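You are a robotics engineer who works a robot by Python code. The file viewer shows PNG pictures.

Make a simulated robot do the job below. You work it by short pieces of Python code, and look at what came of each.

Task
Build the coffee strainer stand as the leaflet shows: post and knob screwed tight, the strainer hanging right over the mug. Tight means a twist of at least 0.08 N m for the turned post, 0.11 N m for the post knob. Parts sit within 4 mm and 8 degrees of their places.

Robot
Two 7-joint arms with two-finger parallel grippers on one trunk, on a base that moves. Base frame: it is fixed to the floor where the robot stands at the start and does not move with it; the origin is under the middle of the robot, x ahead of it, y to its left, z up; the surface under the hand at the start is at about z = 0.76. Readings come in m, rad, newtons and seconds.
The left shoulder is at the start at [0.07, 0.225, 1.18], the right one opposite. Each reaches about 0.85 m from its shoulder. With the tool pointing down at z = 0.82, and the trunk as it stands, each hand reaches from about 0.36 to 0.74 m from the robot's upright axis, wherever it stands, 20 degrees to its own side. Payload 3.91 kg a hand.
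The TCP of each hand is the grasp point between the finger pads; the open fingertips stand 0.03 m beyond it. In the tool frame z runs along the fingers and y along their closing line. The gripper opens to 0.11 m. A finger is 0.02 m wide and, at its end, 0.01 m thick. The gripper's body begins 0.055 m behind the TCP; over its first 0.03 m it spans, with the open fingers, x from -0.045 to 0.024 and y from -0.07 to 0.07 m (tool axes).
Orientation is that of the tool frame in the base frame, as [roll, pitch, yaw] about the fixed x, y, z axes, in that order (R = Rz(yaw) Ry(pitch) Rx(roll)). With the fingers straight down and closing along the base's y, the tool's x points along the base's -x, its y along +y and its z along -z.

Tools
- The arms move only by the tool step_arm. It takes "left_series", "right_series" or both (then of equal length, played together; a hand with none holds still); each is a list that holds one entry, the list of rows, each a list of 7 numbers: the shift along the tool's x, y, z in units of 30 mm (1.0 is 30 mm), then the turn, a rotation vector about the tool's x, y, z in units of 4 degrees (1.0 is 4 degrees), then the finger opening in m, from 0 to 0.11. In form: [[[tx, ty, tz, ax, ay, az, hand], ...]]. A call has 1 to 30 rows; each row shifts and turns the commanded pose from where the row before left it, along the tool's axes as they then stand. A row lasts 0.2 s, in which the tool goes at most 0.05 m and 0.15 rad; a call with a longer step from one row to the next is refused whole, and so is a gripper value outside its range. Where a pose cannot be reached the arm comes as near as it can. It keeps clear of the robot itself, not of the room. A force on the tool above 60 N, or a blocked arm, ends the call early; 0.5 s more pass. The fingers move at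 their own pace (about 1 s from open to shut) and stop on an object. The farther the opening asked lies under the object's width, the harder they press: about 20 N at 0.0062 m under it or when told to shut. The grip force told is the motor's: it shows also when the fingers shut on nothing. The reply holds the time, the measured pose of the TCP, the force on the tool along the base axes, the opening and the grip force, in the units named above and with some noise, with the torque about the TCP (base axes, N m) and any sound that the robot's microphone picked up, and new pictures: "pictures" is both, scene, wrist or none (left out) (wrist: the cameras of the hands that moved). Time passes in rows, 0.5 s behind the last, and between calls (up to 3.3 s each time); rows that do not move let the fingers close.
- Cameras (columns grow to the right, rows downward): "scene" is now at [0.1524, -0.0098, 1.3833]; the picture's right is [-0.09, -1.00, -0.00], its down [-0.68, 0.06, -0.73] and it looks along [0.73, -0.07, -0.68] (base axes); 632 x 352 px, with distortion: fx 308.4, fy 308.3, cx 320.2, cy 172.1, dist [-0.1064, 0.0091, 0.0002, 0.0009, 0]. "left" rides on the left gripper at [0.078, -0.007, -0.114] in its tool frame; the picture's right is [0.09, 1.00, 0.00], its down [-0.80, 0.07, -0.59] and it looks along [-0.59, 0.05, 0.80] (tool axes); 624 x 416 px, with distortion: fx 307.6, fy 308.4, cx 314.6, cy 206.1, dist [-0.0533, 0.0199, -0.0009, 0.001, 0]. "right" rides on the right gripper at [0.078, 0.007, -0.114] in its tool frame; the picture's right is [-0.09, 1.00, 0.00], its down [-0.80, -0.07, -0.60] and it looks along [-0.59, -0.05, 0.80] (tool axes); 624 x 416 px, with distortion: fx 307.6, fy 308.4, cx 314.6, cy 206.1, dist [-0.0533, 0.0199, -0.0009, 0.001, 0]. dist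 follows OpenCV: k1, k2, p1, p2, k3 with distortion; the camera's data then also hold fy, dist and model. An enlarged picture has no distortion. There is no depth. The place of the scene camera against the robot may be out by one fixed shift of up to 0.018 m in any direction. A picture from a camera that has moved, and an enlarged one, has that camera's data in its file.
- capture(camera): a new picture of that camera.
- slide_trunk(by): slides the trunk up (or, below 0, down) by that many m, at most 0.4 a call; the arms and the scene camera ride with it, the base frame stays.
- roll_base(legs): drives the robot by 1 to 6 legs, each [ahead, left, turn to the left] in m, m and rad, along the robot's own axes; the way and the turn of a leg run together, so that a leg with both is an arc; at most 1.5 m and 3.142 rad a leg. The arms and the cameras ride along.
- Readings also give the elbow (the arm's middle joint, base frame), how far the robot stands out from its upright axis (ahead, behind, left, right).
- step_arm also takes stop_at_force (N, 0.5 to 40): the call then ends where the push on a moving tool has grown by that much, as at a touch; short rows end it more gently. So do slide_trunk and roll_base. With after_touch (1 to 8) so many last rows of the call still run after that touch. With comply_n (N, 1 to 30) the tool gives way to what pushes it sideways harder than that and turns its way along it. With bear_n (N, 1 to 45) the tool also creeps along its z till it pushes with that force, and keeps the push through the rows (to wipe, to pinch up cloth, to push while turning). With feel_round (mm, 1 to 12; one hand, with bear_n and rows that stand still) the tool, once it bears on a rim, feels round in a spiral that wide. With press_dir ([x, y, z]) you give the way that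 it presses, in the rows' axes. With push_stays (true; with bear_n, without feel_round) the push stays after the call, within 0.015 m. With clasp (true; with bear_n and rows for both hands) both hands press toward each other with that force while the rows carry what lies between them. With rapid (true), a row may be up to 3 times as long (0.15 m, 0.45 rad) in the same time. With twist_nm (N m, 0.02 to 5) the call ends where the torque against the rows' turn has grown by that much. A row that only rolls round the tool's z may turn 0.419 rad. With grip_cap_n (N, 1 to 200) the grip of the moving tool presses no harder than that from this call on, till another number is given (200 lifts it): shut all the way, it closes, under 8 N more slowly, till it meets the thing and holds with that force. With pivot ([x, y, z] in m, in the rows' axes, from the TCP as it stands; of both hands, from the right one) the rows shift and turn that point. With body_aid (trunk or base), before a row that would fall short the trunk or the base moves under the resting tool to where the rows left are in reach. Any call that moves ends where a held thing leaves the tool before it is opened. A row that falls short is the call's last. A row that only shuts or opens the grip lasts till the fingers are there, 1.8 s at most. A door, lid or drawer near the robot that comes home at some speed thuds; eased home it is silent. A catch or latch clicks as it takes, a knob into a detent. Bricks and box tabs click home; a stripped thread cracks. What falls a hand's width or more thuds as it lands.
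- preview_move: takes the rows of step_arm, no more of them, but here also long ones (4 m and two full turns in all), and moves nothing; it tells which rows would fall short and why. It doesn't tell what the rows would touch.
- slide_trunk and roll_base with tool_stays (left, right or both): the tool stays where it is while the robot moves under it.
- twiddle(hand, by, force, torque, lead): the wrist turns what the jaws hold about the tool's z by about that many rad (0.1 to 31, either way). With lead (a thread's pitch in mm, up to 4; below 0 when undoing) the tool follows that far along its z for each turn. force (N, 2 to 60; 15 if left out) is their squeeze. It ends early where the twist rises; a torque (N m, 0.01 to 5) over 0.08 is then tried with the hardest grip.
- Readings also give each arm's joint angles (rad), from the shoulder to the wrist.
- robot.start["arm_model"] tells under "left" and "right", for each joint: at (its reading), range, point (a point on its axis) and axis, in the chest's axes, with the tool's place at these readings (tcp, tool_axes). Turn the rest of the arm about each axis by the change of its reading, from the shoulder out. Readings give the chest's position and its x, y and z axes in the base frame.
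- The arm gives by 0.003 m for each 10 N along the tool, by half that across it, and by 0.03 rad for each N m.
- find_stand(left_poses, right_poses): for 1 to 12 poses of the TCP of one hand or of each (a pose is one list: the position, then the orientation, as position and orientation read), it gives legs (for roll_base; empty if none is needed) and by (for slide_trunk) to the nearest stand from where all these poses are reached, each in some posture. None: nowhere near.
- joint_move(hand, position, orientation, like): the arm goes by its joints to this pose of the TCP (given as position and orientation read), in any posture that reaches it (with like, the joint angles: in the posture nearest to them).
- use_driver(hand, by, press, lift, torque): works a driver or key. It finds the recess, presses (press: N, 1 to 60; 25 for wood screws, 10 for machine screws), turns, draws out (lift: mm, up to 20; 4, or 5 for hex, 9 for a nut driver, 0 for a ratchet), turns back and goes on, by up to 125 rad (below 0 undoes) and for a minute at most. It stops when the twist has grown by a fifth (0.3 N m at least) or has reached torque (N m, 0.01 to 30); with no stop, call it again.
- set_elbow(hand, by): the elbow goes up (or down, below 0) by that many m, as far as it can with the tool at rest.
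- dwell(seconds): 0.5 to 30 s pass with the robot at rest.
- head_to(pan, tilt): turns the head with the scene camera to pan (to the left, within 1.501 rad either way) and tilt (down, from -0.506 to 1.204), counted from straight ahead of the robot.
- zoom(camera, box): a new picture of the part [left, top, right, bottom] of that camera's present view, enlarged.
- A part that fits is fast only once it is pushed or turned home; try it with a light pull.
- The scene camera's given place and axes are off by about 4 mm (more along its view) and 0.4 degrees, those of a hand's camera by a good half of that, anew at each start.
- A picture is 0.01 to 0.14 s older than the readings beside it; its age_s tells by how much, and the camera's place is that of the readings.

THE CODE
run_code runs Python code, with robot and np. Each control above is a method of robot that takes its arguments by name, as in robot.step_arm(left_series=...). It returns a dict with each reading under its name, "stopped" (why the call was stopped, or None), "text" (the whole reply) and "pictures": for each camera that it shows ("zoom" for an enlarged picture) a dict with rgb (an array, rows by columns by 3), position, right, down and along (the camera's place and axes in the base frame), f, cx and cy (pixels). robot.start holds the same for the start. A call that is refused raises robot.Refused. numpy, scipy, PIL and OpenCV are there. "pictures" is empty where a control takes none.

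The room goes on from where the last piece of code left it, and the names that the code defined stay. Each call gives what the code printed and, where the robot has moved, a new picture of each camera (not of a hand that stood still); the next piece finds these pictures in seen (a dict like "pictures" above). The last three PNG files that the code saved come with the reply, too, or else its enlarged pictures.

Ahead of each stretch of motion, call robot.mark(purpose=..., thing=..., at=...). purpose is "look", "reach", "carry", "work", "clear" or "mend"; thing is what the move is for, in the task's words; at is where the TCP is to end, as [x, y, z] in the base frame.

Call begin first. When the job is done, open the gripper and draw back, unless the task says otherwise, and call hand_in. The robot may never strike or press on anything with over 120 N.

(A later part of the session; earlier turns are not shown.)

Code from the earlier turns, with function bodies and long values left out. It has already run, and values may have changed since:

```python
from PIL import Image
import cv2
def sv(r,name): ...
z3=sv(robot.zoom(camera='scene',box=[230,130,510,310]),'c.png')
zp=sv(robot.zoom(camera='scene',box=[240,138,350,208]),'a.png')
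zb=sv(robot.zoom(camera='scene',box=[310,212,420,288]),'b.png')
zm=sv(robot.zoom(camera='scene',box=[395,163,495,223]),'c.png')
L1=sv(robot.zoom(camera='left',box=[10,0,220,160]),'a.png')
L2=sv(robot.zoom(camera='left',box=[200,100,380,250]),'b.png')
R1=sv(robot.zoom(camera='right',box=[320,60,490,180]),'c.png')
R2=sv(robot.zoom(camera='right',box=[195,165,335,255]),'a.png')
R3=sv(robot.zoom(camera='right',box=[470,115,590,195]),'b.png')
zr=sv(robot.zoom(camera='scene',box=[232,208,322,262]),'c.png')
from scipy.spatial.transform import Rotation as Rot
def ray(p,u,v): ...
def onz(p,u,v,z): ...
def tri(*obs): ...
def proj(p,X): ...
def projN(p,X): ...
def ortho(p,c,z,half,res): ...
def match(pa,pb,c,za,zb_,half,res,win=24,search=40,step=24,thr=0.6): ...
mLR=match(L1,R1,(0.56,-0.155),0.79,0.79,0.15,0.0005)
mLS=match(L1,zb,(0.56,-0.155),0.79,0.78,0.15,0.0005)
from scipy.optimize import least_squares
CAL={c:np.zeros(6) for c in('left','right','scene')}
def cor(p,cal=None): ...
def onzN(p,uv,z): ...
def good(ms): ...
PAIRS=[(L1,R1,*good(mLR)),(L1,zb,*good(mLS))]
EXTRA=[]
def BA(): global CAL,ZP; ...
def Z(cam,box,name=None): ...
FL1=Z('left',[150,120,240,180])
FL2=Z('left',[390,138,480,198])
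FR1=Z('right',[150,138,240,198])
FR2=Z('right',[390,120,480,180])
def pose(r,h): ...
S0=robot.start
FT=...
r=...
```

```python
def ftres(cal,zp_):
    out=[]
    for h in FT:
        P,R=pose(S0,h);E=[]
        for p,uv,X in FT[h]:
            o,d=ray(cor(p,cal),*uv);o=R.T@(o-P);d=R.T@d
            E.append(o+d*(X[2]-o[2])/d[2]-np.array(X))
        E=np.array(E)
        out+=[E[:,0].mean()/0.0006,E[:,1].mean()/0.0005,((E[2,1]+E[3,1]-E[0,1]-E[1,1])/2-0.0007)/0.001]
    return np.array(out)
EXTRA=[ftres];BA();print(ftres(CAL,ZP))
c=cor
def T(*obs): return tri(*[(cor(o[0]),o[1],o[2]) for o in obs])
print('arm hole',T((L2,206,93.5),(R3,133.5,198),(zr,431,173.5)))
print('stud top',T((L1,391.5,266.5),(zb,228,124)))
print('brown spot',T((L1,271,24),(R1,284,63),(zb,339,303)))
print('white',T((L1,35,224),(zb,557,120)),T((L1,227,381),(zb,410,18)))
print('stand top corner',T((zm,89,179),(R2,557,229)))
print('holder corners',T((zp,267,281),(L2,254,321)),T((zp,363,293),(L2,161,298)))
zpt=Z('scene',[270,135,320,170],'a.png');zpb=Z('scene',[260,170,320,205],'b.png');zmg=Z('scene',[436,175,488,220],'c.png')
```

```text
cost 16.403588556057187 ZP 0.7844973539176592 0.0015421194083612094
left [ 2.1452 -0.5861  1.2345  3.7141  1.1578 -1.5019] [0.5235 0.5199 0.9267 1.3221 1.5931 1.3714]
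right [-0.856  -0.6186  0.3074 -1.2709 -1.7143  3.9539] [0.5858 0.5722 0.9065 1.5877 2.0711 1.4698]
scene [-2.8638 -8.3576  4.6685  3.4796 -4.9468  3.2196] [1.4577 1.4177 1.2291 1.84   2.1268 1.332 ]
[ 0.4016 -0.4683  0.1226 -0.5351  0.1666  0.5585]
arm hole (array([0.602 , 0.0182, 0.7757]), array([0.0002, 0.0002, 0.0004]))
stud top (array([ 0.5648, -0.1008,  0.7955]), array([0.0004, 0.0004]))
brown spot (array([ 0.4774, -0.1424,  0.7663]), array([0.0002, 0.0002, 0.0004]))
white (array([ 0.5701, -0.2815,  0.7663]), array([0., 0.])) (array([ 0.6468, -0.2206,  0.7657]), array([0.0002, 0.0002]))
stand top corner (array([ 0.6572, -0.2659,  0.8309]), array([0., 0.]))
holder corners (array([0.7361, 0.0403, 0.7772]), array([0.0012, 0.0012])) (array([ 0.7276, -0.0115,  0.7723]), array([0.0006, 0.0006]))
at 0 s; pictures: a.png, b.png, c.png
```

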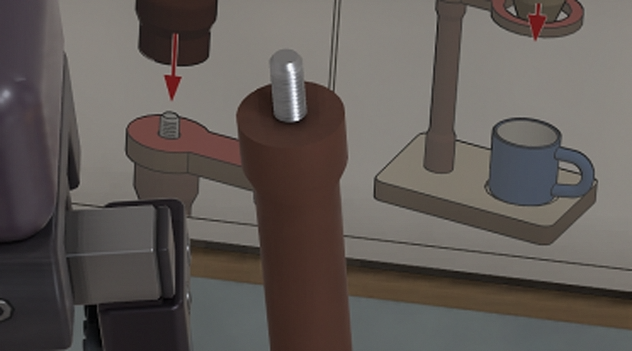

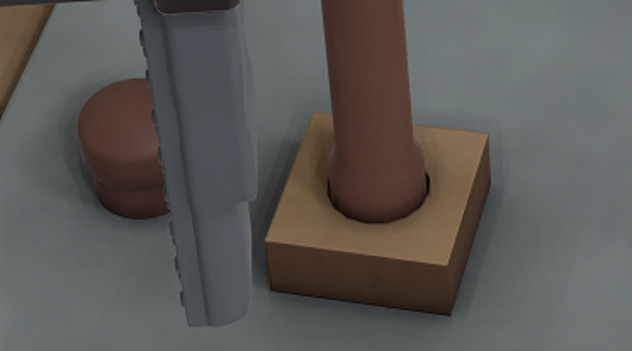

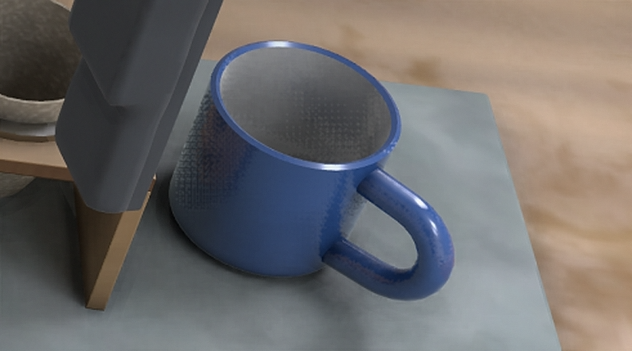

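```python
def fitcirc(obs,z=None,z0=0.8):
    # obs: list of (pic,[(u,v),...]); horizontal circle
    def pts(zz): return np.vstack([onzN(cor(p),uv,zz) for p,uv in obs])
    P=pts(z if z is not None else z0);c0=P.mean(0)
    def res(x):
        P=pts(z if z is not None else x[3]);return np.hypot(P[:,0]-x[0],P[:,1]-x[1])-x[2]
    s=least_squares(res,[c0[0],c0[1],np.hypot(*(P-c0)[:,:2].T).mean()]+([] if z is not None else [z0]),x_scale=0.001)
    return np.r_[s.x[:2],z if z is not None else s.x[3]],round(float(s.x[2]),4),round(float(np.sqrt((s.fun**2).mean())),5)
def circ(cn,r,n=90):
    t=np.linspace(0,2*np.pi,n);return np.array(cn)+r*np.c_[np.cos(t),np.sin(t),0*t]
def draw(p,curves,name=None,col=(0,255,0),s=2,raw=False):
    I=cv2.resize(p['rgb'],None,fx=s,fy=s,interpolation=cv2.INTER_CUBIC);q=p if raw else cor(p)
    for C in curves:
        uv=(projN(q,np.atleast_2d(C))+0.5)*s-0.5
        for u,v in uv:
            if abs(u)<5000 and abs(v)<5000: cv2.circle(I,(int(round(u)),int(round(v))),1,col,-1)
    if name: Image.fromarray(I).save(name)
    return I
mugrim=fitcirc([(R2,[(76,255),(150,206),(241,276),(170,332),(100,303),(100,216),(210,229),(220,317)]),(zmg,[(210,80),(275,41),(401,123),(335,170),(255,145),(350,61)])],z0=0.83)
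print('mug rim',mugrim)
rec=fitcirc([(R1,[(123,240),(218,165),(276,225),(183,310),(160,180),(258,278),(140,293),(262,183)]),(zb,[(319,148),(375,107),(451,172),(393,218),(340,196),(432,128)]),(L1,[(130,157),(176,108),(293,222),(250,267),(165,226),(255,148)])],z=ZP)
print('recess',rec)
ro=fitcirc([(L2,[(455,130),(372,207),(375,54),(433,80),(430,186),(312,181)]),(R3,[(517,168),(320,325),(440,98),(440,282)]),(zr,[(116,180),(235,75),(205,250),(310,100),(150,107)])],z0=0.776);print('ring outer',ro)
ri=fitcirc([(L2,[(312,125),(432,130),(372,77),(372,187)]),(zr,[(145,175),(232,97),(301,150),(213,224)])],z=0.776);print('ring inner',ri)
hub=fitcirc([(L2,[(171,93),(205,127),(205,57),(180,117)]),(zr,[(476,170),(435,138),(427,212)])],z=0.776);print('hub',hub)
st=fitcirc([(R2,[(345,315),(420,265),(496,316),(370,277),(475,281)]),(zm,[(126,97),(175,62),(200,149),(143,70),(148,133)])],z0=0.85);print('strainer rim',st)
sf=fitcirc([(R2,[(333,300),(420,237),(514,305),(360,254),(490,260)]),(zm,[(111,110),(200,171),(140,155),(120,84)])],z0=0.835);print('strainer flange',sf)
print('holder top',[onz(cor(zpb),*uv,0.786) for uv in[(265,241),(448,265),(489,135),(314,113)]])
print('holder bottom',[onz(cor(zpb),*uv,0.766) for uv in[(271,290),(450,316)]],[onz(cor(L2),*uv,0.766) for uv in[(168,278),(254,302)]])
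print('holder top L',[onz(cor(L2),*uv,0.786) for uv in[(161,298),(250,323),(142,365)]])
print('hole',fitcirc([(zpb,[(327,190),(378,223),(431,184),(345,215),(415,211)])],z=0.786),fitcirc([(L2,[(167,345),(192,325),(220,350),(210,331),(176,330)])],z=0.786))
```

```text
mug rim (array([ 0.6659, -0.4127,  0.8273]), 0.0297, 0.00039)
recess (array([ 0.5424, -0.1781,  0.7845]), 0.033, 0.00056)
ring outer (array([0.6167, 0.0971, 0.7748]), 0.0402, 0.00051)
ring inner (array([0.6159, 0.0969, 0.776 ]), 0.0291, 0.00042)
hub (array([0.6017, 0.0184, 0.776 ]), 0.0172, 0.00064)
strainer rim (array([ 0.6862, -0.3177,  0.8428]), 0.0274, 0.00037)
strainer flange (array([ 0.6848, -0.317 ,  0.8358]), 0.0327, 0.00046)
holder top [array([0.7297, 0.0393, 0.786 ]), array([ 0.7164, -0.0089,  0.786 ]), array([ 0.764 , -0.0226,  0.786 ]), array([0.7773, 0.0254, 0.786 ])]
holder bottom [array([0.7303, 0.0393, 0.766 ]), array([ 0.7162, -0.0086,  0.766 ])] [array([ 0.7174, -0.008 ,  0.766 ]), array([0.7299, 0.0397, 0.766 ])]
holder top L [array([ 0.7163, -0.0076,  0.786 ]), array([0.7293, 0.0399, 0.786 ]), array([ 0.7653, -0.0214,  0.786 ])]
hole (array([0.7476, 0.0083, 0.786 ]), 0.0141, 4e-05) (array([0.7485, 0.0086, 0.786 ]), 0.0147, 0.0003)
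at 0 s; pictures: none, as the robot has not moved
```

```python
def onaxis(p,u,v,xy):
    o,d=ray(cor(p),u,v);t=((np.array(xy)-o[:2])@d[:2])/(d[:2]@d[:2]);return o+t*d
PX=(0.7472,0.0085)
print('post top',onaxis(zpt,291,114,PX),'stud top',onaxis(zpt,286,60,PX))
zt=onaxis(zpt,291,114,PX)[2]
print(fitcirc([(zpt,[(237,120),(345,108),(290,147),(255,92),(330,90),(325,138)])],z=zt))
print('shaft',onaxis(zpt,264,300,PX),onaxis(zpt,350,300,PX),onaxis(zpt,245,175,PX),onaxis(zpt,347,160,PX))
print('knob foot',fitcirc([(zpb,[(97,197),(110,212),(140,219),(163,214)]),(L2,[(291,362),(300,351),(314,348),(328,353),(335,364)])],z=0.766))
print('knob top',[onaxis(zpb,u,v,(0.760,0.066)) for u,v in[(78,130),(140,78),(135,120)]])
# mug handle
for u,v in[(436,240),(425,215),(375,183)]: print([onz(cor(zmg),u,v,z) for z in (0.797,0.815)])
print('mug foot',fitcirc([(zmg,[(169,203),(190,240),(230,267),(280,278),(315,272)]),(R2,[(262,185),(240,143),(195,122),(160,124)])],z=0.767))
def Rz(a): return Rot.from_euler('z',a,degrees=True).as_matrix()
def Rdown(yaw): return Rz(yaw)@np.diag([-1.,1,-1])
def eul(R): return Rot.from_matrix(R).as_euler('xyz')
def PZ(p,R): return [float(x) for x in np.r_[p,eul(R)]]
print(robot.find_stand(left_poses=[PZ((0.747,0.008,0.93),Rdown(0)),PZ((0.747,0.008,1.0),Rdown(0)),PZ((0.76,0.066,0.80),Rdown(0)),PZ((0.563,-0.1,0.98),Rdown(0))],right_poses=[PZ((0.666,-0.413,0.83),Rdown(0)),PZ((0.686,-0.317,0.86),Rdown(0)),PZ((0.542,-0.178,1.03),Rdown(0))]))
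A,X=ortho(cor(L1),(0.555,-0.15),ZP,0.11,0.0003);B,_=ortho(cor(zb),(0.555,-0.15),ZP,0.11,0.0003)
Image.fromarray(np.hstack([A,B])).save('a.png')
```

```text
post top [0.7472 0.0087 0.9313] stud top [0.7472 0.0088 0.9474]
(array([0.7473, 0.0087, 0.9313]), 0.0128, 0.00013)
shaft [0.7467 0.0194 0.8731] [ 0.7473 -0.0022  0.8707] [0.7466 0.021  0.9139] [ 0.7473 -0.0039  0.9161]
knob foot (array([0.7739, 0.075 , 0.766 ]), 0.0132, 0.00024)
knob top [array([0.7566, 0.0875, 0.8058]), array([0.7596, 0.0693, 0.8206]), array([0.7591, 0.0723, 0.8056])]
[array([ 0.6285, -0.4508,  0.797 ]), array([ 0.6142, -0.4373,  0.815 ])]
[array([ 0.6394, -0.4523,  0.797 ]), array([ 0.6248, -0.4387,  0.815 ])]
[array([ 0.6548, -0.4422,  0.797 ]), array([ 0.6397, -0.429 ,  0.815 ])]
mug foot (array([ 0.6692, -0.4148,  0.767 ]), 0.0287, 0.00061)
{'stopped': None, 'text': 'legs: [[0.15, -0.075, 0.0]]\nby: -0.1', 'legs': [[0.15, -0.075, 0.0]], 'by': -0.1, 'pictures': {}}
at 0 s; pictures: scene, a.png
```

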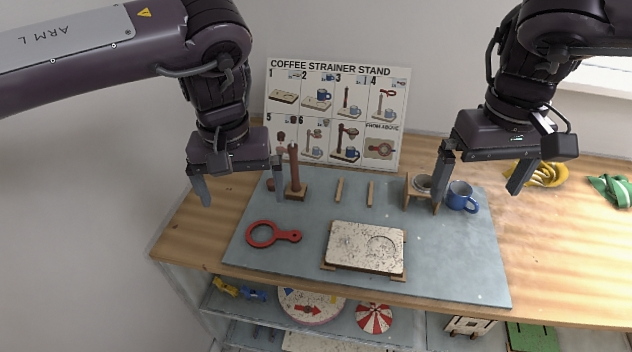

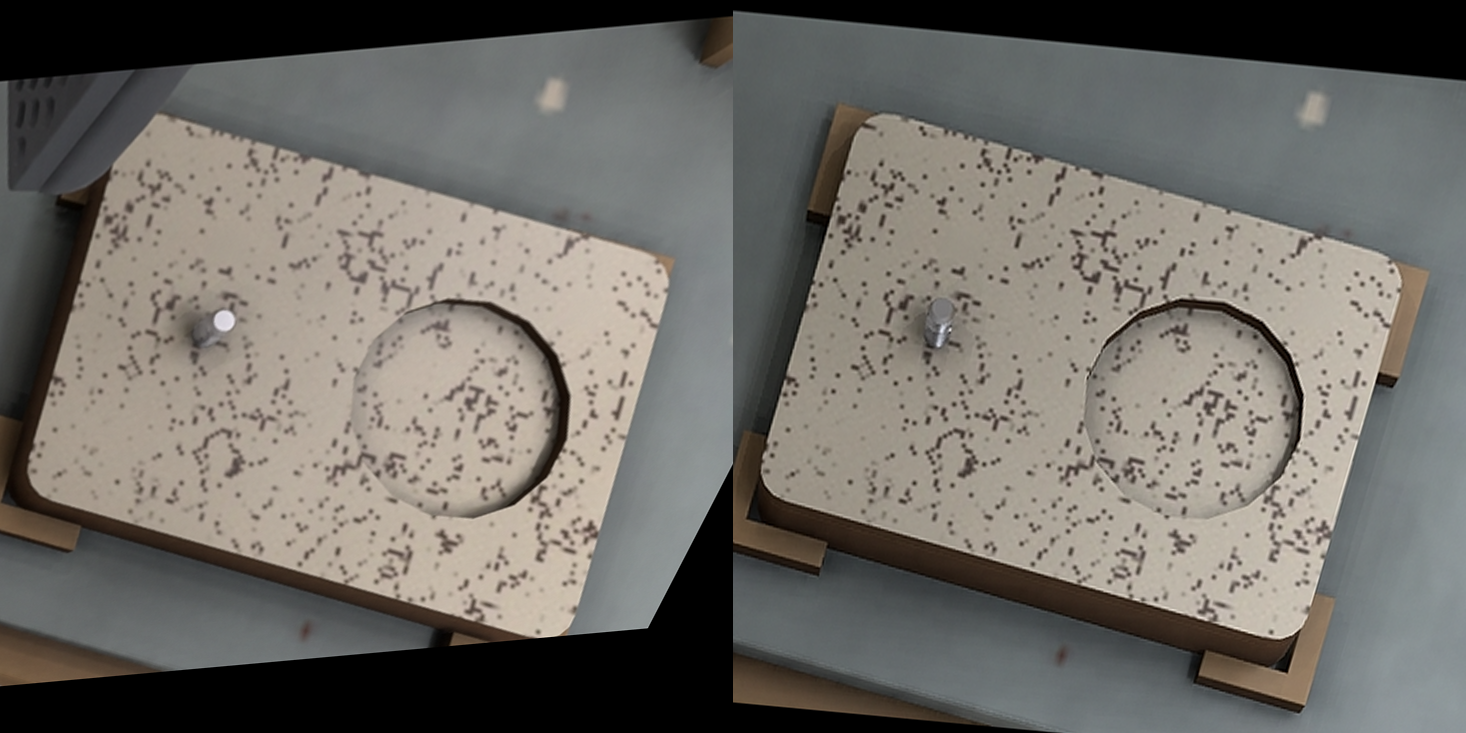

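```python
sc0=dict(S0['pictures']['scene']);sc0['cam']='scene'
YT=-15.7
fw=Rz(YT)[:,0];lf=Rz(YT)[:,1]
for uv in[(150,255),(300,286),(450,309),(630,329),(221,262),(511,307)]:
    X=onz(cor(sc0),*uv,0.763);print(uv,X,round(X@fw,3),round(X@lf,3))
for uv in[(262,160),(398,174)]:
    X=onz(cor(sc0),*uv,0.763);print('leaflet foot',X,round(X@fw,3),round(X@lf,3))
def Ry(a): return Rot.from_euler('y',a,degrees=True).as_matrix()
def Rx(a): return Rot.from_euler('x',a,degrees=True).as_matrix()
def test(adv,side=0):
    o=fw*adv+lf*side
    def t(p,R): return PZ(Rz(-YT)@(np.array(p)-o),Rz(-YT)@R)
    LP=[t((0.747,0.008,0.93),Rdown(YT)),t((0.747,0.008,1.0),Rdown(YT)),t((0.774,0.075,0.80),Rdown(YT)),t((0.564,-0.1,0.98),Rdown(YT)),t((0.606,0.04,0.797),Rdown(79.5)),t((0.558,-0.125,1.0),Rdown(-105.8))]
    RP=[t((0.667,-0.413,0.82),Rdown(44)),t((0.686,-0.317,0.86),Rdown(74)),t((0.686,-0.317,0.95),Rdown(74)),t((0.542,-0.178,1.06),Rdown(74)),t((0.542,-0.178,0.83),Rdown(74)),t((0.538,-0.195,0.96),Rdown(74.2)@Ry(-65))]
    print(adv,robot.find_stand(left_poses=LP,right_poses=RP)['text'])
print(Rdown(74.2)@Ry(-65))
for a in(0.06,0.08,0.1,0.12,0.14): test(a)
```

```text
(150, 255) [0.58   0.3674 0.763 ] 0.459 0.511
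(300, 286) [0.4768 0.0112 0.763 ] 0.456 0.14
(450, 309) [ 0.3921 -0.2932  0.763 ] 0.457 -0.176
(630, 329) [ 0.2799 -0.6744  0.763 ] 0.452 -0.574
(221, 262) [0.55   0.1904 0.763 ] 0.478 0.332
(511, 307) [ 0.3769 -0.4261  0.763 ] 0.478 -0.308
leaflet foot [0.9041 0.1114 0.763 ] 0.84 0.352
leaflet foot [ 0.8007 -0.2933  0.763 ] 0.85 -0.066
[[-0.1151 -0.9622  0.2468]
 [-0.4067  0.2723  0.8721]
 [-0.9063  0.     -0.4226]]
0.06 legs: [[0.15, 0.0, 0.0]]
by: -0.2
0.08 legs: [[0.075, 0.0, 0.0]]
by: -0.1
0.1 legs: [[0.075, 0.075, 0.0]]
by: -0.1
0.12 legs: [[0.075, -0.075, 0.0]]
by: 0.0
0.14 legs: [[0.075, -0.075, 0.0]]
by: -0.2
at 0 s; pictures: scene
```

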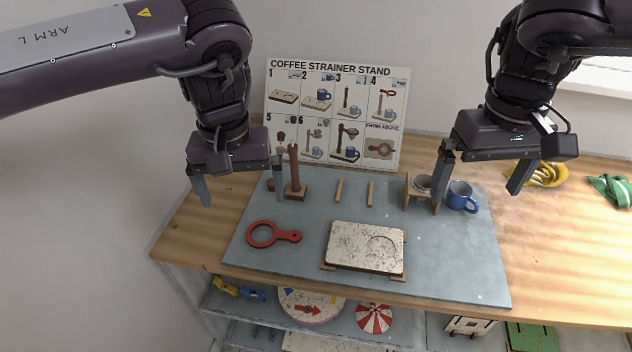

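```python
AM=robot.start['arm_model']
def fk(h,q):
    m=AM[h];R=np.eye(3);t=np.zeros(3);pts=[];axs=[]
    for i in range(7):
        a=np.array(m['axis'][i]);p=np.array(m['point'][i])
        pw=R@p+t;aw=R@a;pts.append(pw);axs.append(aw)
        Ri=Rot.from_rotvec(aw*(q[i]-m['at'][i])).as_matrix()
        R=Ri@R;t=Ri@(t-pw)+pw
    return R@np.array(m['tcp'])+t,R@np.array(m['tool_axes']).T,np.array(pts),np.array(axs)
def ik(h,p,R,q0,it=150):
    rg=np.array(AM[h]['range']);q=np.clip(np.array(q0,float),rg[:,0]+.02,rg[:,1]-.02)
    for k in range(it):
        P,Q,pts,axs=fk(h,q);e=np.r_[p-P,0.2*Rot.from_matrix(R@Q.T).as_rotvec()]
        if np.linalg.norm(e)<2e-4: break
        J=np.r_[np.cross(axs,P-pts).T,0.2*axs.T];free=np.ones(7,bool)
        for _ in range(4):
            Jf=J*free;dq=Jf.T@np.linalg.solve(Jf@Jf.T+1e-4*np.eye(6),e)
            bad=((q<=rg[:,0]+.0201)&(dq<0))|((q>=rg[:,1]-.0201)&(dq>0))
            if not bad.any(): break
            free&=~bad
        dq*=min(1,0.2/max(1e-9,np.abs(dq).max()));q=np.clip(q+dq,rg[:,0]+.02,rg[:,1]-.02)
    return q,np.linalg.norm(e)
def chain(h,poses,adv,dz,side=0,q0=None):
    o=fw*adv+lf*side+np.array([0,0,1.1797+dz]);q=np.array(q0 if q0 is not None else AM[h]['at'])
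    for name,p,R in poses:
        p=Rz(-YT)@(np.array(p)-o);R=Rz(-YT)@R
        P,Q,_,_=fk(h,q);w=Rot.from_matrix(R@Q.T).as_rotvec()
        for s in np.linspace(0.2,1,5): q,e=ik(h,P+(p-P)*s,Rot.from_rotvec(w*s).as_matrix()@Q,q,40)
        print('  ',h,name,np.round(q,2),'ERR %.3f'%e if e>5e-4 else '')
LP=[('post',(0.747,0.008,0.93),Rdown(YT)),('postup',(0.747,0.008,1.0),Rdown(YT)),('stud',(0.564,-0.1,0.96),Rdown(YT)),('stud-90',(0.564,-0.1,0.96),Rdown(YT-90)),('arm',(0.606,0.04,0.797),Rdown(-100.5)),('armmid',(0.59,-0.04,1.0),Rdown(-190)),('armplace',(0.558,-0.125,1.0),Rdown(-285.8)),('mid',(0.66,-0.0,1.05),Rdown(-190)),('knob',(0.774,0.075,0.80),Rdown(-105))]
RP=[('mug',(0.667,-0.413,0.82),Rdown(44)),('recess',(0.542,-0.178,0.83),Rdown(74)),('hold',(0.538,-0.195,0.96),Rdown(74.2)@Ry(-65)),('strup',(0.686,-0.317,0.95),Rdown(74)),('str',(0.686,-0.317,0.86),Rdown(74)),('over',(0.542,-0.178,1.06),Rdown(74))]
for adv,dz in((0.1,0),(0.12,-0.05),(0.12,-0.1)):
    print(adv,dz);chain('left',LP,adv,dz);chain('right',RP,adv,dz)
def test1(adv):
    o=fw*adv
    def t(p,R): return PZ(Rz(-YT)@(np.array(p)-o),Rz(-YT)@R)
    for n,p,R in LP: print(n,robot.find_stand(left_poses=[t(p,R)])['text'].replace('\n',' '))
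    for n,p,R in RP: print(n,robot.find_stand(right_poses=[t(p,R)])['text'].replace('\n',' '))
test1(0.12)
```

```text
0.1 0
   left post [ 1.85  0.33 -2.17  1.01 -1.28  0.49  2.24] 
   left postup [ 1.97  0.3  -2.18  0.98 -1.39  0.58  2.18] 
   left stud [ 1.93  0.34 -1.89  1.67 -1.35  0.32  2.88] 
   left stud-90 [ 2.07  0.29 -2.08  1.71 -1.16  0.43  1.38] 
   left arm [ 1.83  0.57 -2.36  1.7  -0.9   0.14  1.18] 
   left armmid [ 2.36  0.35 -2.36  1.8  -0.96  0.61 -0.12] 
   left armplace [ 2.46  0.02 -2.45  1.74 -0.6   0.75 -1.45] 
   left mid [ 2.41  0.33 -2.48  1.56 -1.02  0.79 -0.39] 
   left knob [ 1.63  0.33 -2.4   0.84 -0.95  0.56  0.68] 
   right mug [-1.13  2.55  0.58  1.51 -0.56  0.3   1.51] ERR 0.100
   right recess [-1.13  2.55  0.82  2.   -0.66  0.09  1.35] ERR 0.103
   right hold [-1.13  2.4   0.55  1.85  0.32  0.57  1.44] 
   right strup [-1.13  2.55  0.99  1.52 -0.91  0.31  1.  ] ERR 0.092
   right str [-1.13  2.55  0.77  1.6  -0.65  0.25  1.07] ERR 0.115
   right over [-1.13  2.55  1.47  1.87 -1.35  0.37  1.35] ERR 0.062
0.12 -0.05
   left post [ 1.96  0.4  -2.13  1.14 -1.36  0.49  2.27] 
   left postup [ 2.1   0.33 -2.2   1.08 -1.45  0.64  2.2 ] 
   left stud [ 2.06  0.36 -1.87  1.75 -1.37  0.43  2.93] 
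   left stud-90 [ 2.2   0.32 -2.04  1.79 -1.2   0.53  1.42] 
   left arm [ 1.97  0.64 -2.35  1.85 -0.98  0.17  1.23] 
   left armmid [ 2.46  0.39 -2.29  1.85 -1.05  0.7  -0.13] 
   left armplace [ 2.56  0.08 -2.37  1.79 -0.7   0.83 -1.47] 
   left mid [ 2.52  0.35 -2.44  1.59 -1.13  0.86 -0.44] 
   left knob [ 1.8   0.44 -2.38  1.08 -1.01  0.5   0.71] 
   right mug [-1.13  2.55  0.71  1.47 -0.75  0.35  1.46] ERR 0.069
   right recess [-1.13  2.55  0.97  2.03 -0.83  0.14  1.41] ERR 0.079
   right hold [-1.13  2.19  0.81  1.99 -0.02  0.58  1.36] 
   right strup [-1.13  2.55  1.14  1.5  -1.11  0.33  0.96] ERR 0.076
   right str [-1.13  2.55  0.9   1.58 -0.83  0.29  1.05] ERR 0.089
   right over [-1.06  2.55  1.56  1.88 -1.45  0.46  1.38] ERR 0.061
0.12 -0.1
   left post [ 2.05  0.36 -2.14  1.1  -1.44  0.57  2.21] 
   left postup [ 2.22  0.24 -2.36  1.02 -1.45  0.84  2.14] 
   left stud [ 2.22  0.34 -1.92  1.73 -1.37  0.58  2.91] 
   left stud-90 [ 2.37  0.29 -2.1   1.77 -1.16  0.69  1.42] 
   left arm [ 2.15  0.61 -2.42  1.92 -0.97  0.29  1.28] 
   left armmid [ 2.62  0.33 -2.37  1.82 -0.99  0.87 -0.14] 
   left armplace [ 2.71  0.04 -2.44  1.77 -0.56  0.99 -1.41] 
   left mid [ 2.64  0.25 -2.55  1.53 -1.09  1.03 -0.47] 
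   left knob [ 1.93  0.44 -2.44  1.14 -1.04  0.58  0.73] 
   right mug [-1.13  2.55  0.84  1.41 -0.94  0.38  1.39] ERR 0.056
   right recess [-1.13  2.55  1.12  2.01 -0.99  0.21  1.43] ERR 0.066
   right hold [-1.13  2.11  1.    2.02 -0.19  0.62  1.4 ] 
   right strup [-1.13  2.55  1.27  1.45 -1.26  0.33  0.91] ERR 0.076
   right str [-1.13  2.55  1.03  1.54 -0.99  0.32  1.01] ERR 0.080
   right over [-0.93  2.55  1.54  1.85 -1.45  0.57  1.36] ERR 0.067
post legs: [] by: 0.0
postup legs: [] by: 0.0
stud legs: [] by: 0.0
stud-90 legs: [] by: 0.0
arm legs: [] by: 0.0
armmid legs: [] by: 0.0
armplace legs: [] by: 0.0
mid legs: [] by: 0.0
knob legs: [[0.075, 0.0, 0.0]] by: 0.0
mug legs: [[0.075, 0.0, 0.0]] by: 0.0
recess legs: [] by: 0.0
hold legs: [] by: 0.0
strup legs: [[0.075, 0.0, 0.0]] by: 0.0
str legs: [[0.075, 0.0, 0.0]] by: 0.0
over legs: [] by: 0.0
at 0 s; pictures: scene
```

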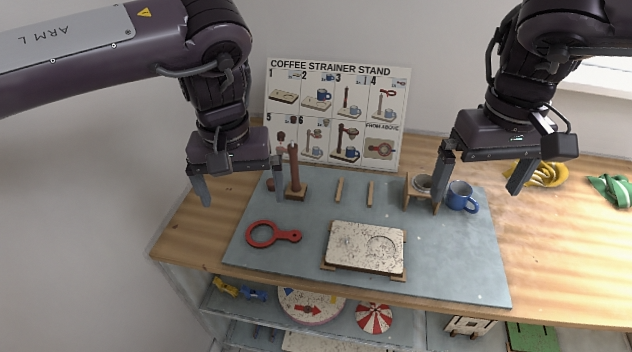

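```python
robot.mark(purpose='reach',thing='mug',at=[0.667,-0.413,0.83])
r=robot.roll_base(legs=[[0.119,-0.0164,float(np.radians(YT))]]);print(r['text']);last=r
```

```text
time_s: 2.0
left_position: [0.6332, -0.0849, 1.0364]
left_orientation: [3.14, -0.002, 2.867]
left_wrist_force: [1.1, 0.8, -0.1]
left_ft_torque: [0.01, -0.03, 0.01]
left_width: 0.11
left_grasp_force: 0.0
left_joint angles: [2.077, 0.368, -1.895, 1.531, -1.463, 0.471, 2.681]
left_elbow: [0.5096, 0.1861, 1.3134]
right_position: [0.4668, -0.3963, 1.0959]
right_orientation: [3.139, -0.001, 2.868]
right_wrist_force: [0.2, -0.1, 0.3]
right_ft_torque: [0.02, 0.0, 0.01]
right_width: 0.1101
right_grasp_force: 0.0
right_joint angles: [-0.323, 2.522, 0.529, 1.974, -1.127, 0.791, 2.585]
right_elbow: [0.1663, -0.454, 1.4105]
trunk travel left (down, up): [-0.675, 0.265]
robot x, y, heading: [0.1119, -0.0329, -0.275]
stands out: [0.564, 0.265, 0.388, 0.471]
chest position: [0.117, -0.035, 1.1776]
chest axes: [[0.9626, -0.2709, -0.0043], [0.2709, 0.9626, 0.0008], [0.0039, -0.0019, 1.0]]
head pan, tilt: [-0.091, 0.747]
at 2 s; pictures: scene, right, left
```

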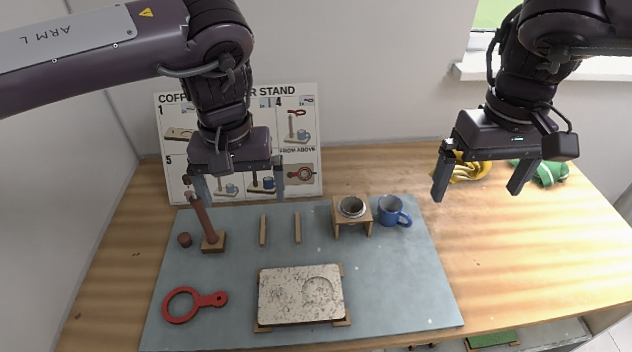

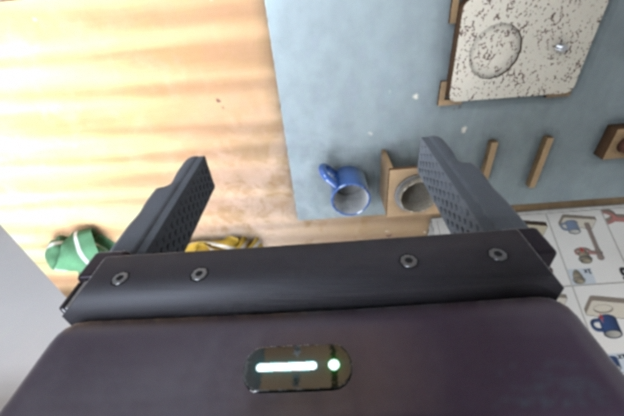

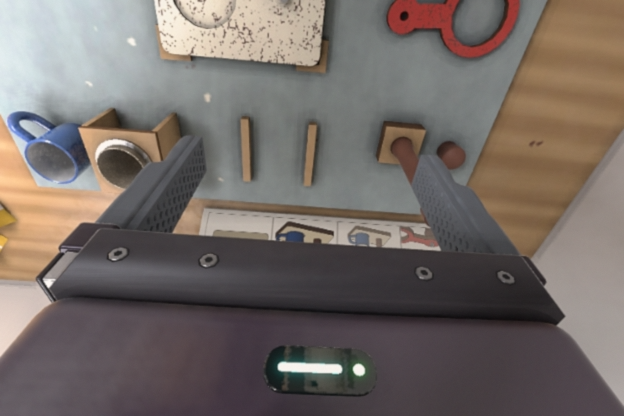

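```python
sb2=Z('scene',[245,255,360,338]);Rb2=Z('right',[435,0,620,115]);Lb2=Z('left',[150,0,335,80])
def pm(a,b,c=(0.555,-0.15),half=0.13,search=16):
    ms=match(cor(a),cor(b),c,ZP,ZP,half,0.0005,search=search)
    ua,ub=good(ms);e=onzN(cor(b),ub,ZP)-onzN(cor(a),ua,ZP)
    print(len(ua),'shift mm',e.mean(0)*1000,'sd',e.std(0)*1000);return (a,b,ua,ub)
n1=pm(R1,sb2);n2=pm(sb2,Rb2);n3=pm(sb2,Lb2)
sm2=Z('scene',[325,185,420,245],'a.png');Rm2=Z('right',[310,145,440,230],'b.png');Lm2=Z('left',[0,100,190,200],'c.png')
```

```text
107 shift mm [-0.9419 -0.6358  0.    ] sd [0.0679 0.1098 0.    ]
75 shift mm [-0.1564 -0.5026  0.    ] sd [0.1362 0.0552 0.    ]
42 shift mm [0.3378 1.5371 0.    ] sd [0.0811 0.0931 0.    ]
at 2 s; pictures: a.png, b.png, c.png
```

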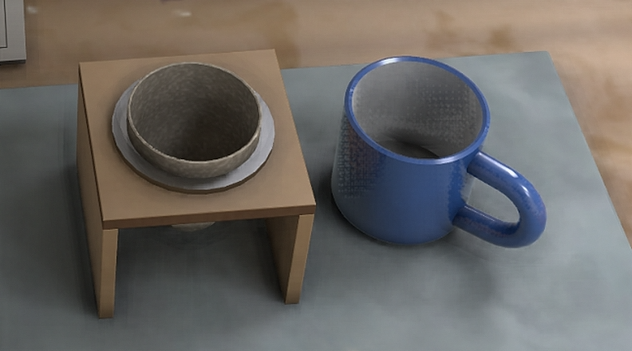

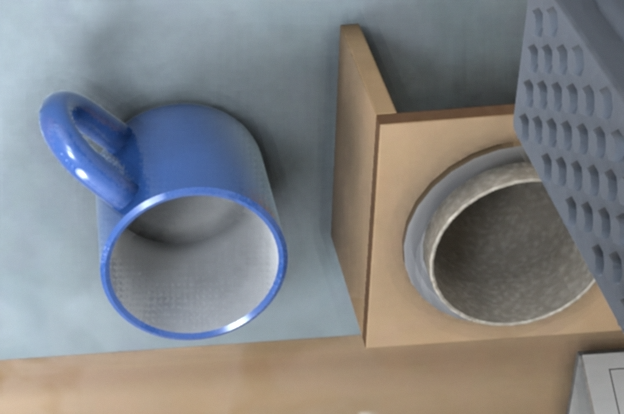

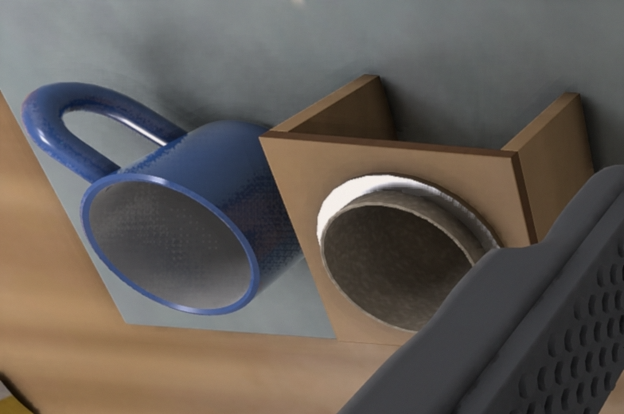

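```python
PAIRS+=[n1,n2,n3];BA()
mo=[(sm2,[(345,97),(400,56),(491,118),(438,165),(365,138),(460,74)]),(Rm2,[(100,265),(195,187),(287,258),(190,339),(130,211),(260,310)]),(Lm2,[(80,212),(130,173),(260,272),(205,315),(125,280),(215,207)])]
mugrim=fitcirc(mo,z0=0.83);print('mug rim',mugrim,[fitcirc([m],z=mugrim[0][2]) for m in mo])
so=[(sm2,[(127,105),(188,62),(261,118),(200,163),(145,146),(240,80)]),(Rm2,[(429,262),(505,325),(470,204),(525,180),(570,303)]),(Lm2,[(321,245),(370,201),(400,329),(345,295),(450,235)])]
st=fitcirc(so,z0=0.84);print('strainer rim',st)
sf=fitcirc([(sm2,[(112,125),(275,135),(200,189),(140,170),(255,173)]),(Rm2,[(405,250),(440,187),(490,152),(430,300)]),(Lm2,[(317,225),(370,176),(440,192),(490,238)])],z0=0.835);print('flange',sf)
print('stand corners',T((sm2,315,204),(Rm2,379,124),(Lm2,259,137)),T((sm2,103,220),(Lm2,510,157)),T((sm2,273,50),(Rm2,365,346)))
print('mug foot',fitcirc([(sm2,[(333,195),(360,230),(405,246),(440,238)]),(Rm2,[(185,101),(230,111),(145,110)])],z=0.767))
print('handle',T((sm2,532,205),(Rm2,58,117),(Lm2,43,108)), T((sm2,477,165),(Rm2,122,195),(Lm2,100,172)))
def rows_for(P0,R0,P1,R1_,w0,w1=None,n=None,vmax=0.04,amax=0.13,ease=True):
    w=Rot.from_matrix(R1_@R0.T).as_rotvec();d=np.array(P1)-P0
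    if n is None: n=int(max(1,np.ceil(max(np.linalg.norm(d)/vmax,np.linalg.norm(w)/amax))))
    return [(P0+d*s,Rot.from_rotvec(w*s).as_matrix()@R0,w0+((w1 if w1 is not None else w0)-w0)*s) for s in np.arange(1,n+1)/n]
def torows(P,R,poses):
    out=[]
    for p,Q,w in poses:
        out.append([float(x) for x in np.r_[R.T@(p-P)/0.03,np.degrees(Rot.from_matrix(R.T@Q).as_rotvec())/4,w]]);P,R=p,Q
    return out
P,R=pose(last,'right')
ps=rows_for(P,R,(0.66,-0.413,0.92),Rdown(44),0.11)
ps+=rows_for(ps[-1][0],ps[-1][1],(0.666,-0.413,0.83),Rdown(44),0.11)
print(robot.preview_move(right_series=[torows(P,R,ps)])['text'])
```

```text
cost 42.2705130987498 ZP 0.7851590176931422 0.0011809408330115704
left [ 2.3843 -0.2415  1.1713  5.1697 -0.2122 -0.6202] [0.4598 0.475  0.892  0.9666 1.1296 1.1706]
right [-1.0666 -0.6808 -0.0072 -0.2126 -0.4248  5.2184] [0.4784 0.4911 0.8378 0.9614 1.2545 1.158 ]
scene [ -3.2727 -10.4568   3.9833   0.6184  -4.7598   4.732 ] [0.9526 0.8182 0.9415 1.0561 1.5653 1.0603]
mug rim (array([ 0.6669, -0.415 ,  0.8237]), 0.0299, 0.00053) [(array([ 0.667 , -0.4152,  0.8237]), 0.0299, 0.00061), (array([ 0.6663, -0.4146,  0.8237]), 0.0298, 0.00022), (array([ 0.6672, -0.415 ,  0.8237]), 0.0301, 0.00038)]
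strainer rim (array([ 0.6844, -0.3183,  0.8439]), 0.0269, 0.00037)
flange (array([ 0.6834, -0.3181,  0.836 ]), 0.0326, 0.0005)
stand corners (array([ 0.6323, -0.3474,  0.8317]), array([0.0005, 0.0005, 0.0001])) (array([ 0.6554, -0.266 ,  0.8322]), array([0.0003, 0.0003])) (array([ 0.7135, -0.3705,  0.8305]), array([0.0003, 0.0003]))
mug foot (array([ 0.6661, -0.4138,  0.767 ]), 0.0278, 0.00083)
handle (array([ 0.6127, -0.44  ,  0.8069]), array([0.0032, 0.0038, 0.0009])) (array([ 0.6374, -0.428 ,  0.8155]), array([0.0007, 0.0005, 0.0004]))
right hand would fall short: row 7, 8, 9, 10, 11, 12 (row 7: joint 1, 2 at its end (1 is at the shoulder); short by 0.029 m and 0.122 rad; another posture of the arm reaches the last pose; with body_aid the robot looks for a place from which the rows are in reach)
at 2 s; pictures: scene
```

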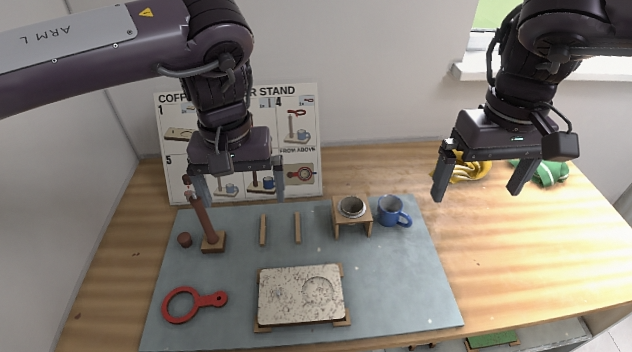

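```python
def tochest(r,p,R):
    C=np.array(r['chest axes']);c0=np.array(r['chest position'])
    if abs(C[0,1]+np.sin(np.radians(-YT)))>0.05: C=C.T
    C=C.T  # columns = axes
    return C.T@(np.array(p)-c0),C.T@R
for h in('left','right'):
    P,R=pose(last,h);print(tochest(last,P,R)[0],fk(h,last[h+'_joint angles'])[0])
rng=np.random.default_rng(0)
def sols(h,p,R,n=60):
    p,R=tochest(last,p,R);rg=np.array(AM[h]['range']);out=[]
    for i in range(n):
        q,e=ik(h,p,R,rng.uniform(rg[:,0],rg[:,1]),80)
        if e<5e-4: out.append((float(np.min(np.minimum(q-rg[:,0],rg[:,1]-q))),q,fk(h,q)[2][3]))
    return sorted(out,key=lambda x:-x[0])
for s in sols('right',(0.6667,-0.4148,0.90),Rdown(45),120)[:25]: print(round(s[0],2),np.round(s[1],2),np.round(s[2],2))
```

```text
[ 0.511   0.0917 -0.1391] [ 0.505   0.0914 -0.1391]
[ 0.4349 -0.2531 -0.0796] [ 0.429  -0.2528 -0.0799]
0.27 [ 1.81  0.27 -2.3   0.91 -1.17  0.58  1.19] [ 0.35 -0.29  0.06]
0.17 [ 1.85  0.25 -2.39  0.95 -1.08  0.65  1.27] [ 0.35 -0.28  0.07]
0.12 [ 1.88  0.24 -2.45  0.98 -1.02  0.68  1.31] [ 0.35 -0.28  0.08]
0.11 [ 1.88 -0.26  2.45  0.98  1.02  0.68  2.88] [ 0.35 -0.16  0.08]
0.1 [ 1.88 -0.26  2.47  0.98  1.01  0.68  2.87] [ 0.35 -0.16  0.08]
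0.09 [ 1.7   0.3  -2.    0.79 -1.37  0.36  1.02] [ 0.36 -0.29  0.03]
0.07 [ 1.9  -0.25  2.5   1.    0.98  0.7   2.84] [ 0.35 -0.16  0.08]
0.06 [ 0.78 -0.   -0.02  1.17  0.04 -1.94 -1.08] [ 0.29 -0.22 -0.2 ]
0.06 [ 0.78 -0.   -0.02  1.17  0.04 -1.94 -1.07] [ 0.29 -0.22 -0.2 ]
0.06 [ 0.78 -0.   -0.03  1.17  0.04 -1.94 -1.08] [ 0.29 -0.22 -0.2 ]
0.06 [ 0.78 -0.   -0.03  1.17  0.04 -1.94 -1.08] [ 0.29 -0.22 -0.2 ]
0.06 [ 0.78 -0.02  0.01  1.17 -0.05 -1.94 -1.01] [ 0.29 -0.22 -0.2 ]
0.06 [ 0.78  0.   -0.05  1.17  0.11 -1.94 -1.13] [ 0.29 -0.22 -0.2 ]
0.06 [ 0.78  0.01 -0.07  1.16  0.15 -1.95 -1.16] [ 0.29 -0.23 -0.2 ]
0.06 [ 0.78 -0.03  0.06  1.16 -0.19 -1.95 -0.91] [ 0.29 -0.22 -0.2 ]
0.06 [ 0.78  0.02 -0.1   1.16  0.23 -1.95 -1.22] [ 0.29 -0.23 -0.2 ]
0.06 [ 0.78  0.02 -0.11  1.16  0.26 -1.95 -1.24] [ 0.29 -0.23 -0.2 ]
0.06 [ 0.79  0.03 -0.13  1.15  0.3  -1.95 -1.27] [ 0.29 -0.23 -0.2 ]
0.05 [ 0.8  -0.06  0.16  1.13 -0.44 -1.96 -0.71] [ 0.29 -0.21 -0.19]
0.04 [ 0.81 -0.07  0.2   1.12 -0.53 -1.96 -0.65] [ 0.3  -0.21 -0.19]
0.04 [ 1.91 -0.25  2.53  1.01  0.94  0.72  2.82] [ 0.35 -0.16  0.08]
0.04 [ 0.82  0.06 -0.24  1.11  0.59 -1.97 -1.49] [ 0.3  -0.24 -0.19]
0.03 [ 1.83 -0.29  2.34  0.93  1.14  0.6   2.97] [ 0.35 -0.15  0.06]
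0.03 [ 1.65  0.3  -1.86  0.74 -1.44  0.25  0.96] [ 0.36 -0.3   0.02]
0.03 [ 1.83 -0.29  2.34  0.93  1.14  0.6   2.98] [ 0.35 -0.15  0.06]
at 2 s; pictures: none, as the robot has not moved
```

```python
q0=np.array(last['right_joint angles']);p,R=tochest(last,(0.6667,-0.4148,0.92),Rdown(45))
q1,e=ik('right',p,R,[1.81,0.27,-2.3,0.91,-1.17,0.58,1.19]);print(q1,e)
for s in np.linspace(0,1,11):
    P,Q,pts,_=fk('right',q0+(q1-q0)*s);print(round(s,1),P+[0.121,0,1.178],Q[:,2],pts[3]+[0.121,0,1.178])
```

```text
[ 1.8516  0.2663 -2.2949  0.9193 -1.1975  0.6009  1.1795] 1.1707603402421146e-05
0.0 [ 0.55   -0.2528  1.0981] [ 0.0062  0.0011 -1.    ] [ 0.281  -0.3901  1.4108]
0.1 [ 0.5632 -0.3533  1.1192] [ 0.1429  0.1607 -0.9766] [ 0.226  -0.4453  1.3785]
0.2 [ 0.557  -0.4295  1.0972] [ 0.2513  0.3186 -0.914 ] [ 0.1895 -0.4878  1.3233]
0.3 [ 0.554  -0.4623  1.0396] [ 0.3084  0.472  -0.8259] [ 0.1795 -0.5147  1.2561]
0.4 [ 0.5654 -0.4455  0.9683] [ 0.2985  0.6119 -0.7325] [ 0.1985 -0.5244  1.1903]
0.5 [ 0.588  -0.3885  0.9053] [ 0.2177  0.7191 -0.66  ] [ 0.2426 -0.5169  1.1387]
0.6 [ 0.6119 -0.3123  0.8619] [ 0.0818  0.7658 -0.6379] [ 0.3026 -0.4931  1.1111]
0.7 [ 0.6324 -0.243   0.8385] [-0.067   0.7232 -0.6874] [ 0.3666 -0.4554  1.1119]
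0.8 [ 0.6562 -0.2013  0.8337] [-0.1652  0.5733 -0.8025] [ 0.4221 -0.4066  1.1398]
0.9 [ 0.6956 -0.1954  0.8555] [-0.1502  0.321  -0.9351] [ 0.4592 -0.3499  1.1885]
1.0 [ 0.7541 -0.2169  0.9233] [ 0.0043 -0.0008 -1.    ] [ 0.4716 -0.2887  1.2483]
at 2 s; pictures: none, as the robot has not moved
```

```python
for tgt in[(0.655,-0.412,0.98),(0.64,-0.41,1.0),(0.62,-0.41,1.02)]:
    p,R=tochest(last,tgt,Rdown(45))
    q1,e=ik('right',p,R,[1.81,0.3,-2.3,0.91,-1.17,0.58,1.19]);print(tgt,q1,e)
    for s in np.linspace(0.4,1,7):
        P,Q,pts,_=fk('right',q0+(q1-q0)*s);P=P+[0.121,0,1.178]
        low=min((P+Q@np.array([x,y,0.03]))[2] for x in(-.01,.01) for y in(-.065,.065))
        print('  ',round(s,1),P,round(low,3))
```

```text
(0.655, -0.412, 0.98) [ 1.9793  0.3014 -2.2733  1.0031 -1.2945  0.6314  1.1622] 1.0429092886804437e-05
   0.4 [ 0.5643 -0.4363  0.9913] 0.924
   0.5 [ 0.5896 -0.3795  0.9379] 0.868
   0.6 [ 0.6157 -0.3049  0.9039] 0.834
   0.7 [ 0.6371 -0.2372  0.8883] 0.82
   0.8 [ 0.6595 -0.1968  0.8893] 0.827
   0.9 [ 0.6937 -0.1923  0.9146] 0.864
   1.0 [ 0.7419 -0.2173  0.9832] 0.953
(0.64, -0.41, 1.0) [ 2.0379  0.355  -2.2442  1.0996 -1.3296  0.6107  1.1808] 2.1991974025775725e-05
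   0.4 [ 0.5618 -0.4311  1.0052] 0.939
   0.5 [ 0.5874 -0.3762  0.9571] 0.888
   0.6 [ 0.6137 -0.3038  0.9275] 0.858
   0.7 [ 0.6347 -0.2374  0.9148] 0.847
   0.8 [ 0.655  -0.1971  0.9169] 0.855
   0.9 [ 0.6849 -0.1924  0.9403] 0.891
   1.0 [ 0.7268 -0.2194  1.0032] 0.973
(0.62, -0.41, 1.02) [ 2.102   0.4232 -2.2169  1.212  -1.366   0.5898  1.2028] 0.00015481635862528935
   0.4 [ 0.5573 -0.426   1.0197] 0.954
   0.5 [ 0.5824 -0.3736  0.977 ] 0.908
   0.6 [ 0.6083 -0.3042  0.9517] 0.883
   0.7 [ 0.6285 -0.24    0.942 ] 0.875
   0.8 [ 0.6466 -0.2004  0.945 ] 0.884
   0.9 [ 0.6721 -0.1959  0.9665] 0.918
   1.0 [ 0.7074 -0.2248  1.0231] 0.993
at 2 s; pictures: none, as the robot has not moved
```

```python
tgt=(0.645,-0.41,1.0);p,R=tochest(last,tgt,Rdown(45))
q1,e=ik('right',p,R,[2.04,0.35,-2.25,1.1,-1.3,0.61,1.18])
robot.mark(purpose='reach',thing='mug',at=[0.6667,-0.4148,0.825])
r=robot.joint_move(hand='right',position=list(tgt),orientation=[float(x) for x in eul(Rdown(45))],like=[float(x) for x in q1]);print(r['text']);last=r
```

```text
time_s: 8.0
left_position: [0.6333, -0.0841, 1.036]
left_orientation: [3.14, -0.002, 2.867]
left_wrist_force: [0.2, -0.3, -0.6]
left_ft_torque: [0.03, 0.03, -0.01]
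left_width: 0.11
left_grasp_force: 0.1
left_joint angles: [2.079, 0.37, -1.895, 1.536, -1.463, 0.471, 2.684]
left_elbow: [0.5113, 0.1818, 1.3147]
right_position: [0.6452, -0.4097, 0.9988]
right_orientation: [-3.14, 0.0, -2.353]
right_wrist_force: [0.0, -0.2, 0.4]
right_ft_torque: [-0.03, -0.04, 0.04]
right_width: 0.1101
right_grasp_force: 0.1
right_joint angles: [2.042, 0.367, -2.234, 1.121, -1.326, 0.595, 1.192]
right_elbow: [0.3451, -0.4291, 1.3]
trunk travel left (down, up): [-0.675, 0.265]
robot x, y, heading: [0.1119, -0.0328, -0.275]
stands out: [0.68, 0.265, 0.39, 0.399]
chest position: [0.1188, -0.0352, 1.1793]
chest axes: [[0.9626, -0.2708, -0.005], [0.2708, 0.9626, 0.0004], [0.0048, -0.0017, 1.0]]
head pan, tilt: [-0.091, 0.747]
at 8 s; pictures: scene, right
```

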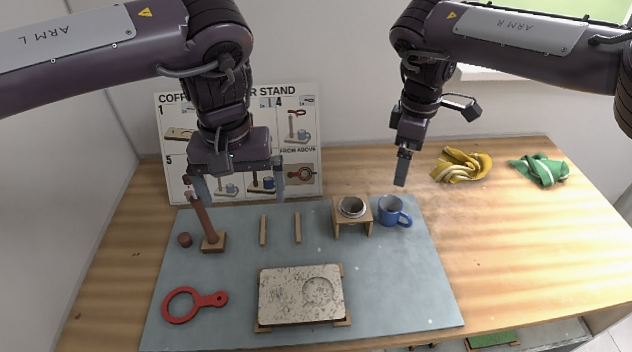

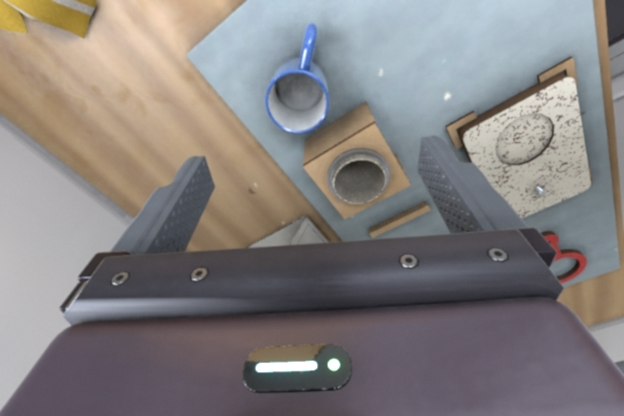

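```python
Rm3=Z('right',[235,15,355,140],'a.png');Rb3=Z('right',[440,55,610,220],'b.png');Rs3=Z('right',[295,100,420,225],'c.png')
n4=pm(sb2,Rb3)
print(pose(last,'right')[1].T@(Rm3['position']-pose(last,'right')[0]))
```

```text
54 shift mm [ 1.4666 -1.2276  0.    ] sd [0.0776 0.0621 0.    ]
[ 0.0786  0.0069 -0.1143]
at 8 s; pictures: a.png, b.png, c.png
```

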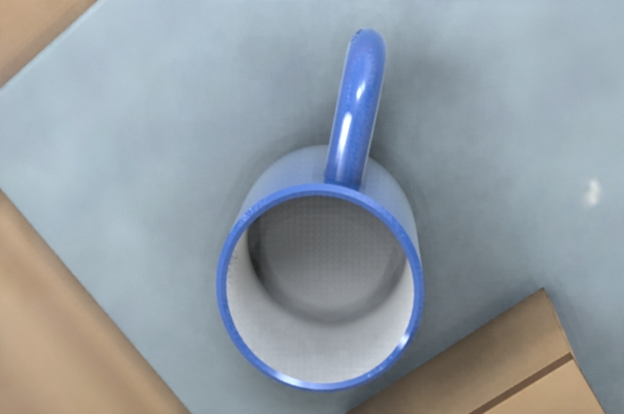

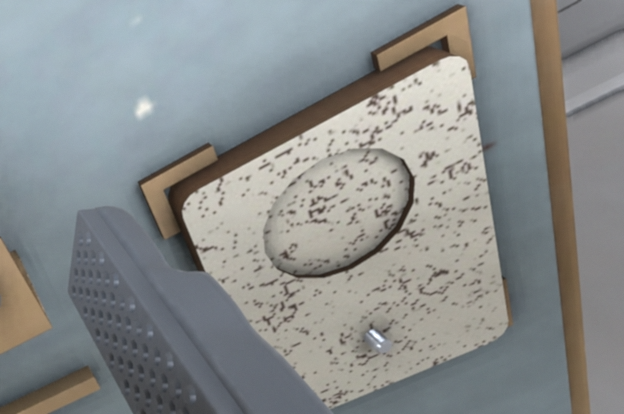

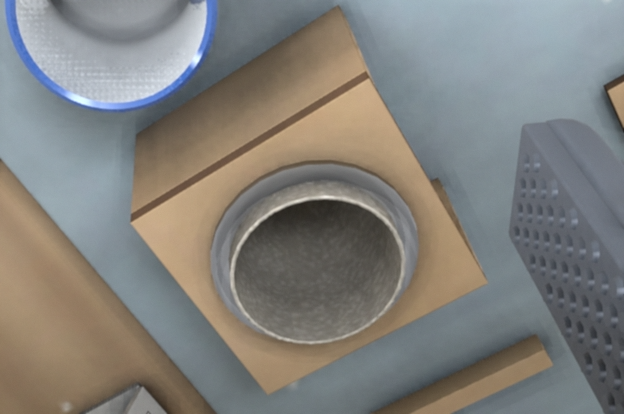

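```python
r1={'right_position':[0.4668,-0.3963,1.0959],'right_orientation':[3.139,-0.001,2.868],'left_position':[0.6332,-0.0849,1.0364],'left_orientation':[3.14,-0.002,2.867]}
Lx=Z('left',[150,0,335,80])
for nm,rr,h,p in(('start',S0,'left',L1),('base',r1,'left',Lb2),('now',last,'left',Lx),('start',S0,'right',R1),('base',r1,'right',Rb2),('now',last,'right',Rb3)):
    P,R=pose(rr,h);print(nm,h,R.T@(p['position']-P),R.T@p['right'],R.T@p['along'])
print(Lb2['position'],Lx['position'])
m3=(Rm3,[(217,280),(320,183),(424,295),(320,391),(245,212),(395,213),(245,355),(400,352)])
print(fitcirc([m3],z=0.8237),fitcirc(mo+[m3],z0=0.8237))
for uv,z in(((367,35),0.803),((347,120),0.817),((343,185),0.815)): 
    X=onz(cor(Rm3),*uv,z);d=X[:2]-fitcirc([m3],z=0.8237)[0][:2];print(X,np.degrees(np.arctan2(d[1],d[0])),np.hypot(*d))
```

```text
start left [ 0.076  -0.008  -0.1135] [ 0.0879  0.9961 -0.0008] [-0.5912  0.0528  0.8048]
base left [ 0.0766 -0.0067 -0.1133] [0.0866 0.9962 0.0002] [-0.5921  0.0514  0.8042]
now left [ 0.0767 -0.0066 -0.1138] [0.0886 0.9961 0.001 ] [-0.5915  0.0518  0.8046]
start right [ 0.0769  0.0092 -0.1139] [-0.0867  0.9962  0.0009] [-0.5919 -0.0523  0.8042]
base right [ 0.0774  0.0066 -0.1133] [-0.0897  0.996   0.0007] [-0.59   -0.0537  0.8057]
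now right [ 0.0786  0.0069 -0.1143] [-0.0891  0.996   0.0016] [-0.5934 -0.0544  0.8031]
[ 0.5578 -0.0708  1.1498] [ 0.5579 -0.0699  1.1499]
(array([ 0.6676, -0.4144,  0.8237]), 0.03, 0.00035) (array([ 0.667 , -0.4148,  0.8239]), 0.0299, 0.00057)
[ 0.611  -0.4438  0.803 ] -152.55736322819072 0.06380807362531883
[ 0.6285 -0.4362  0.817 ] -150.86740423373723 0.04477521476027418
[ 0.6423 -0.4266  0.815 ] -154.2741719894084 0.028025157731875333
at 8 s; pictures: 067_zoom.png
```

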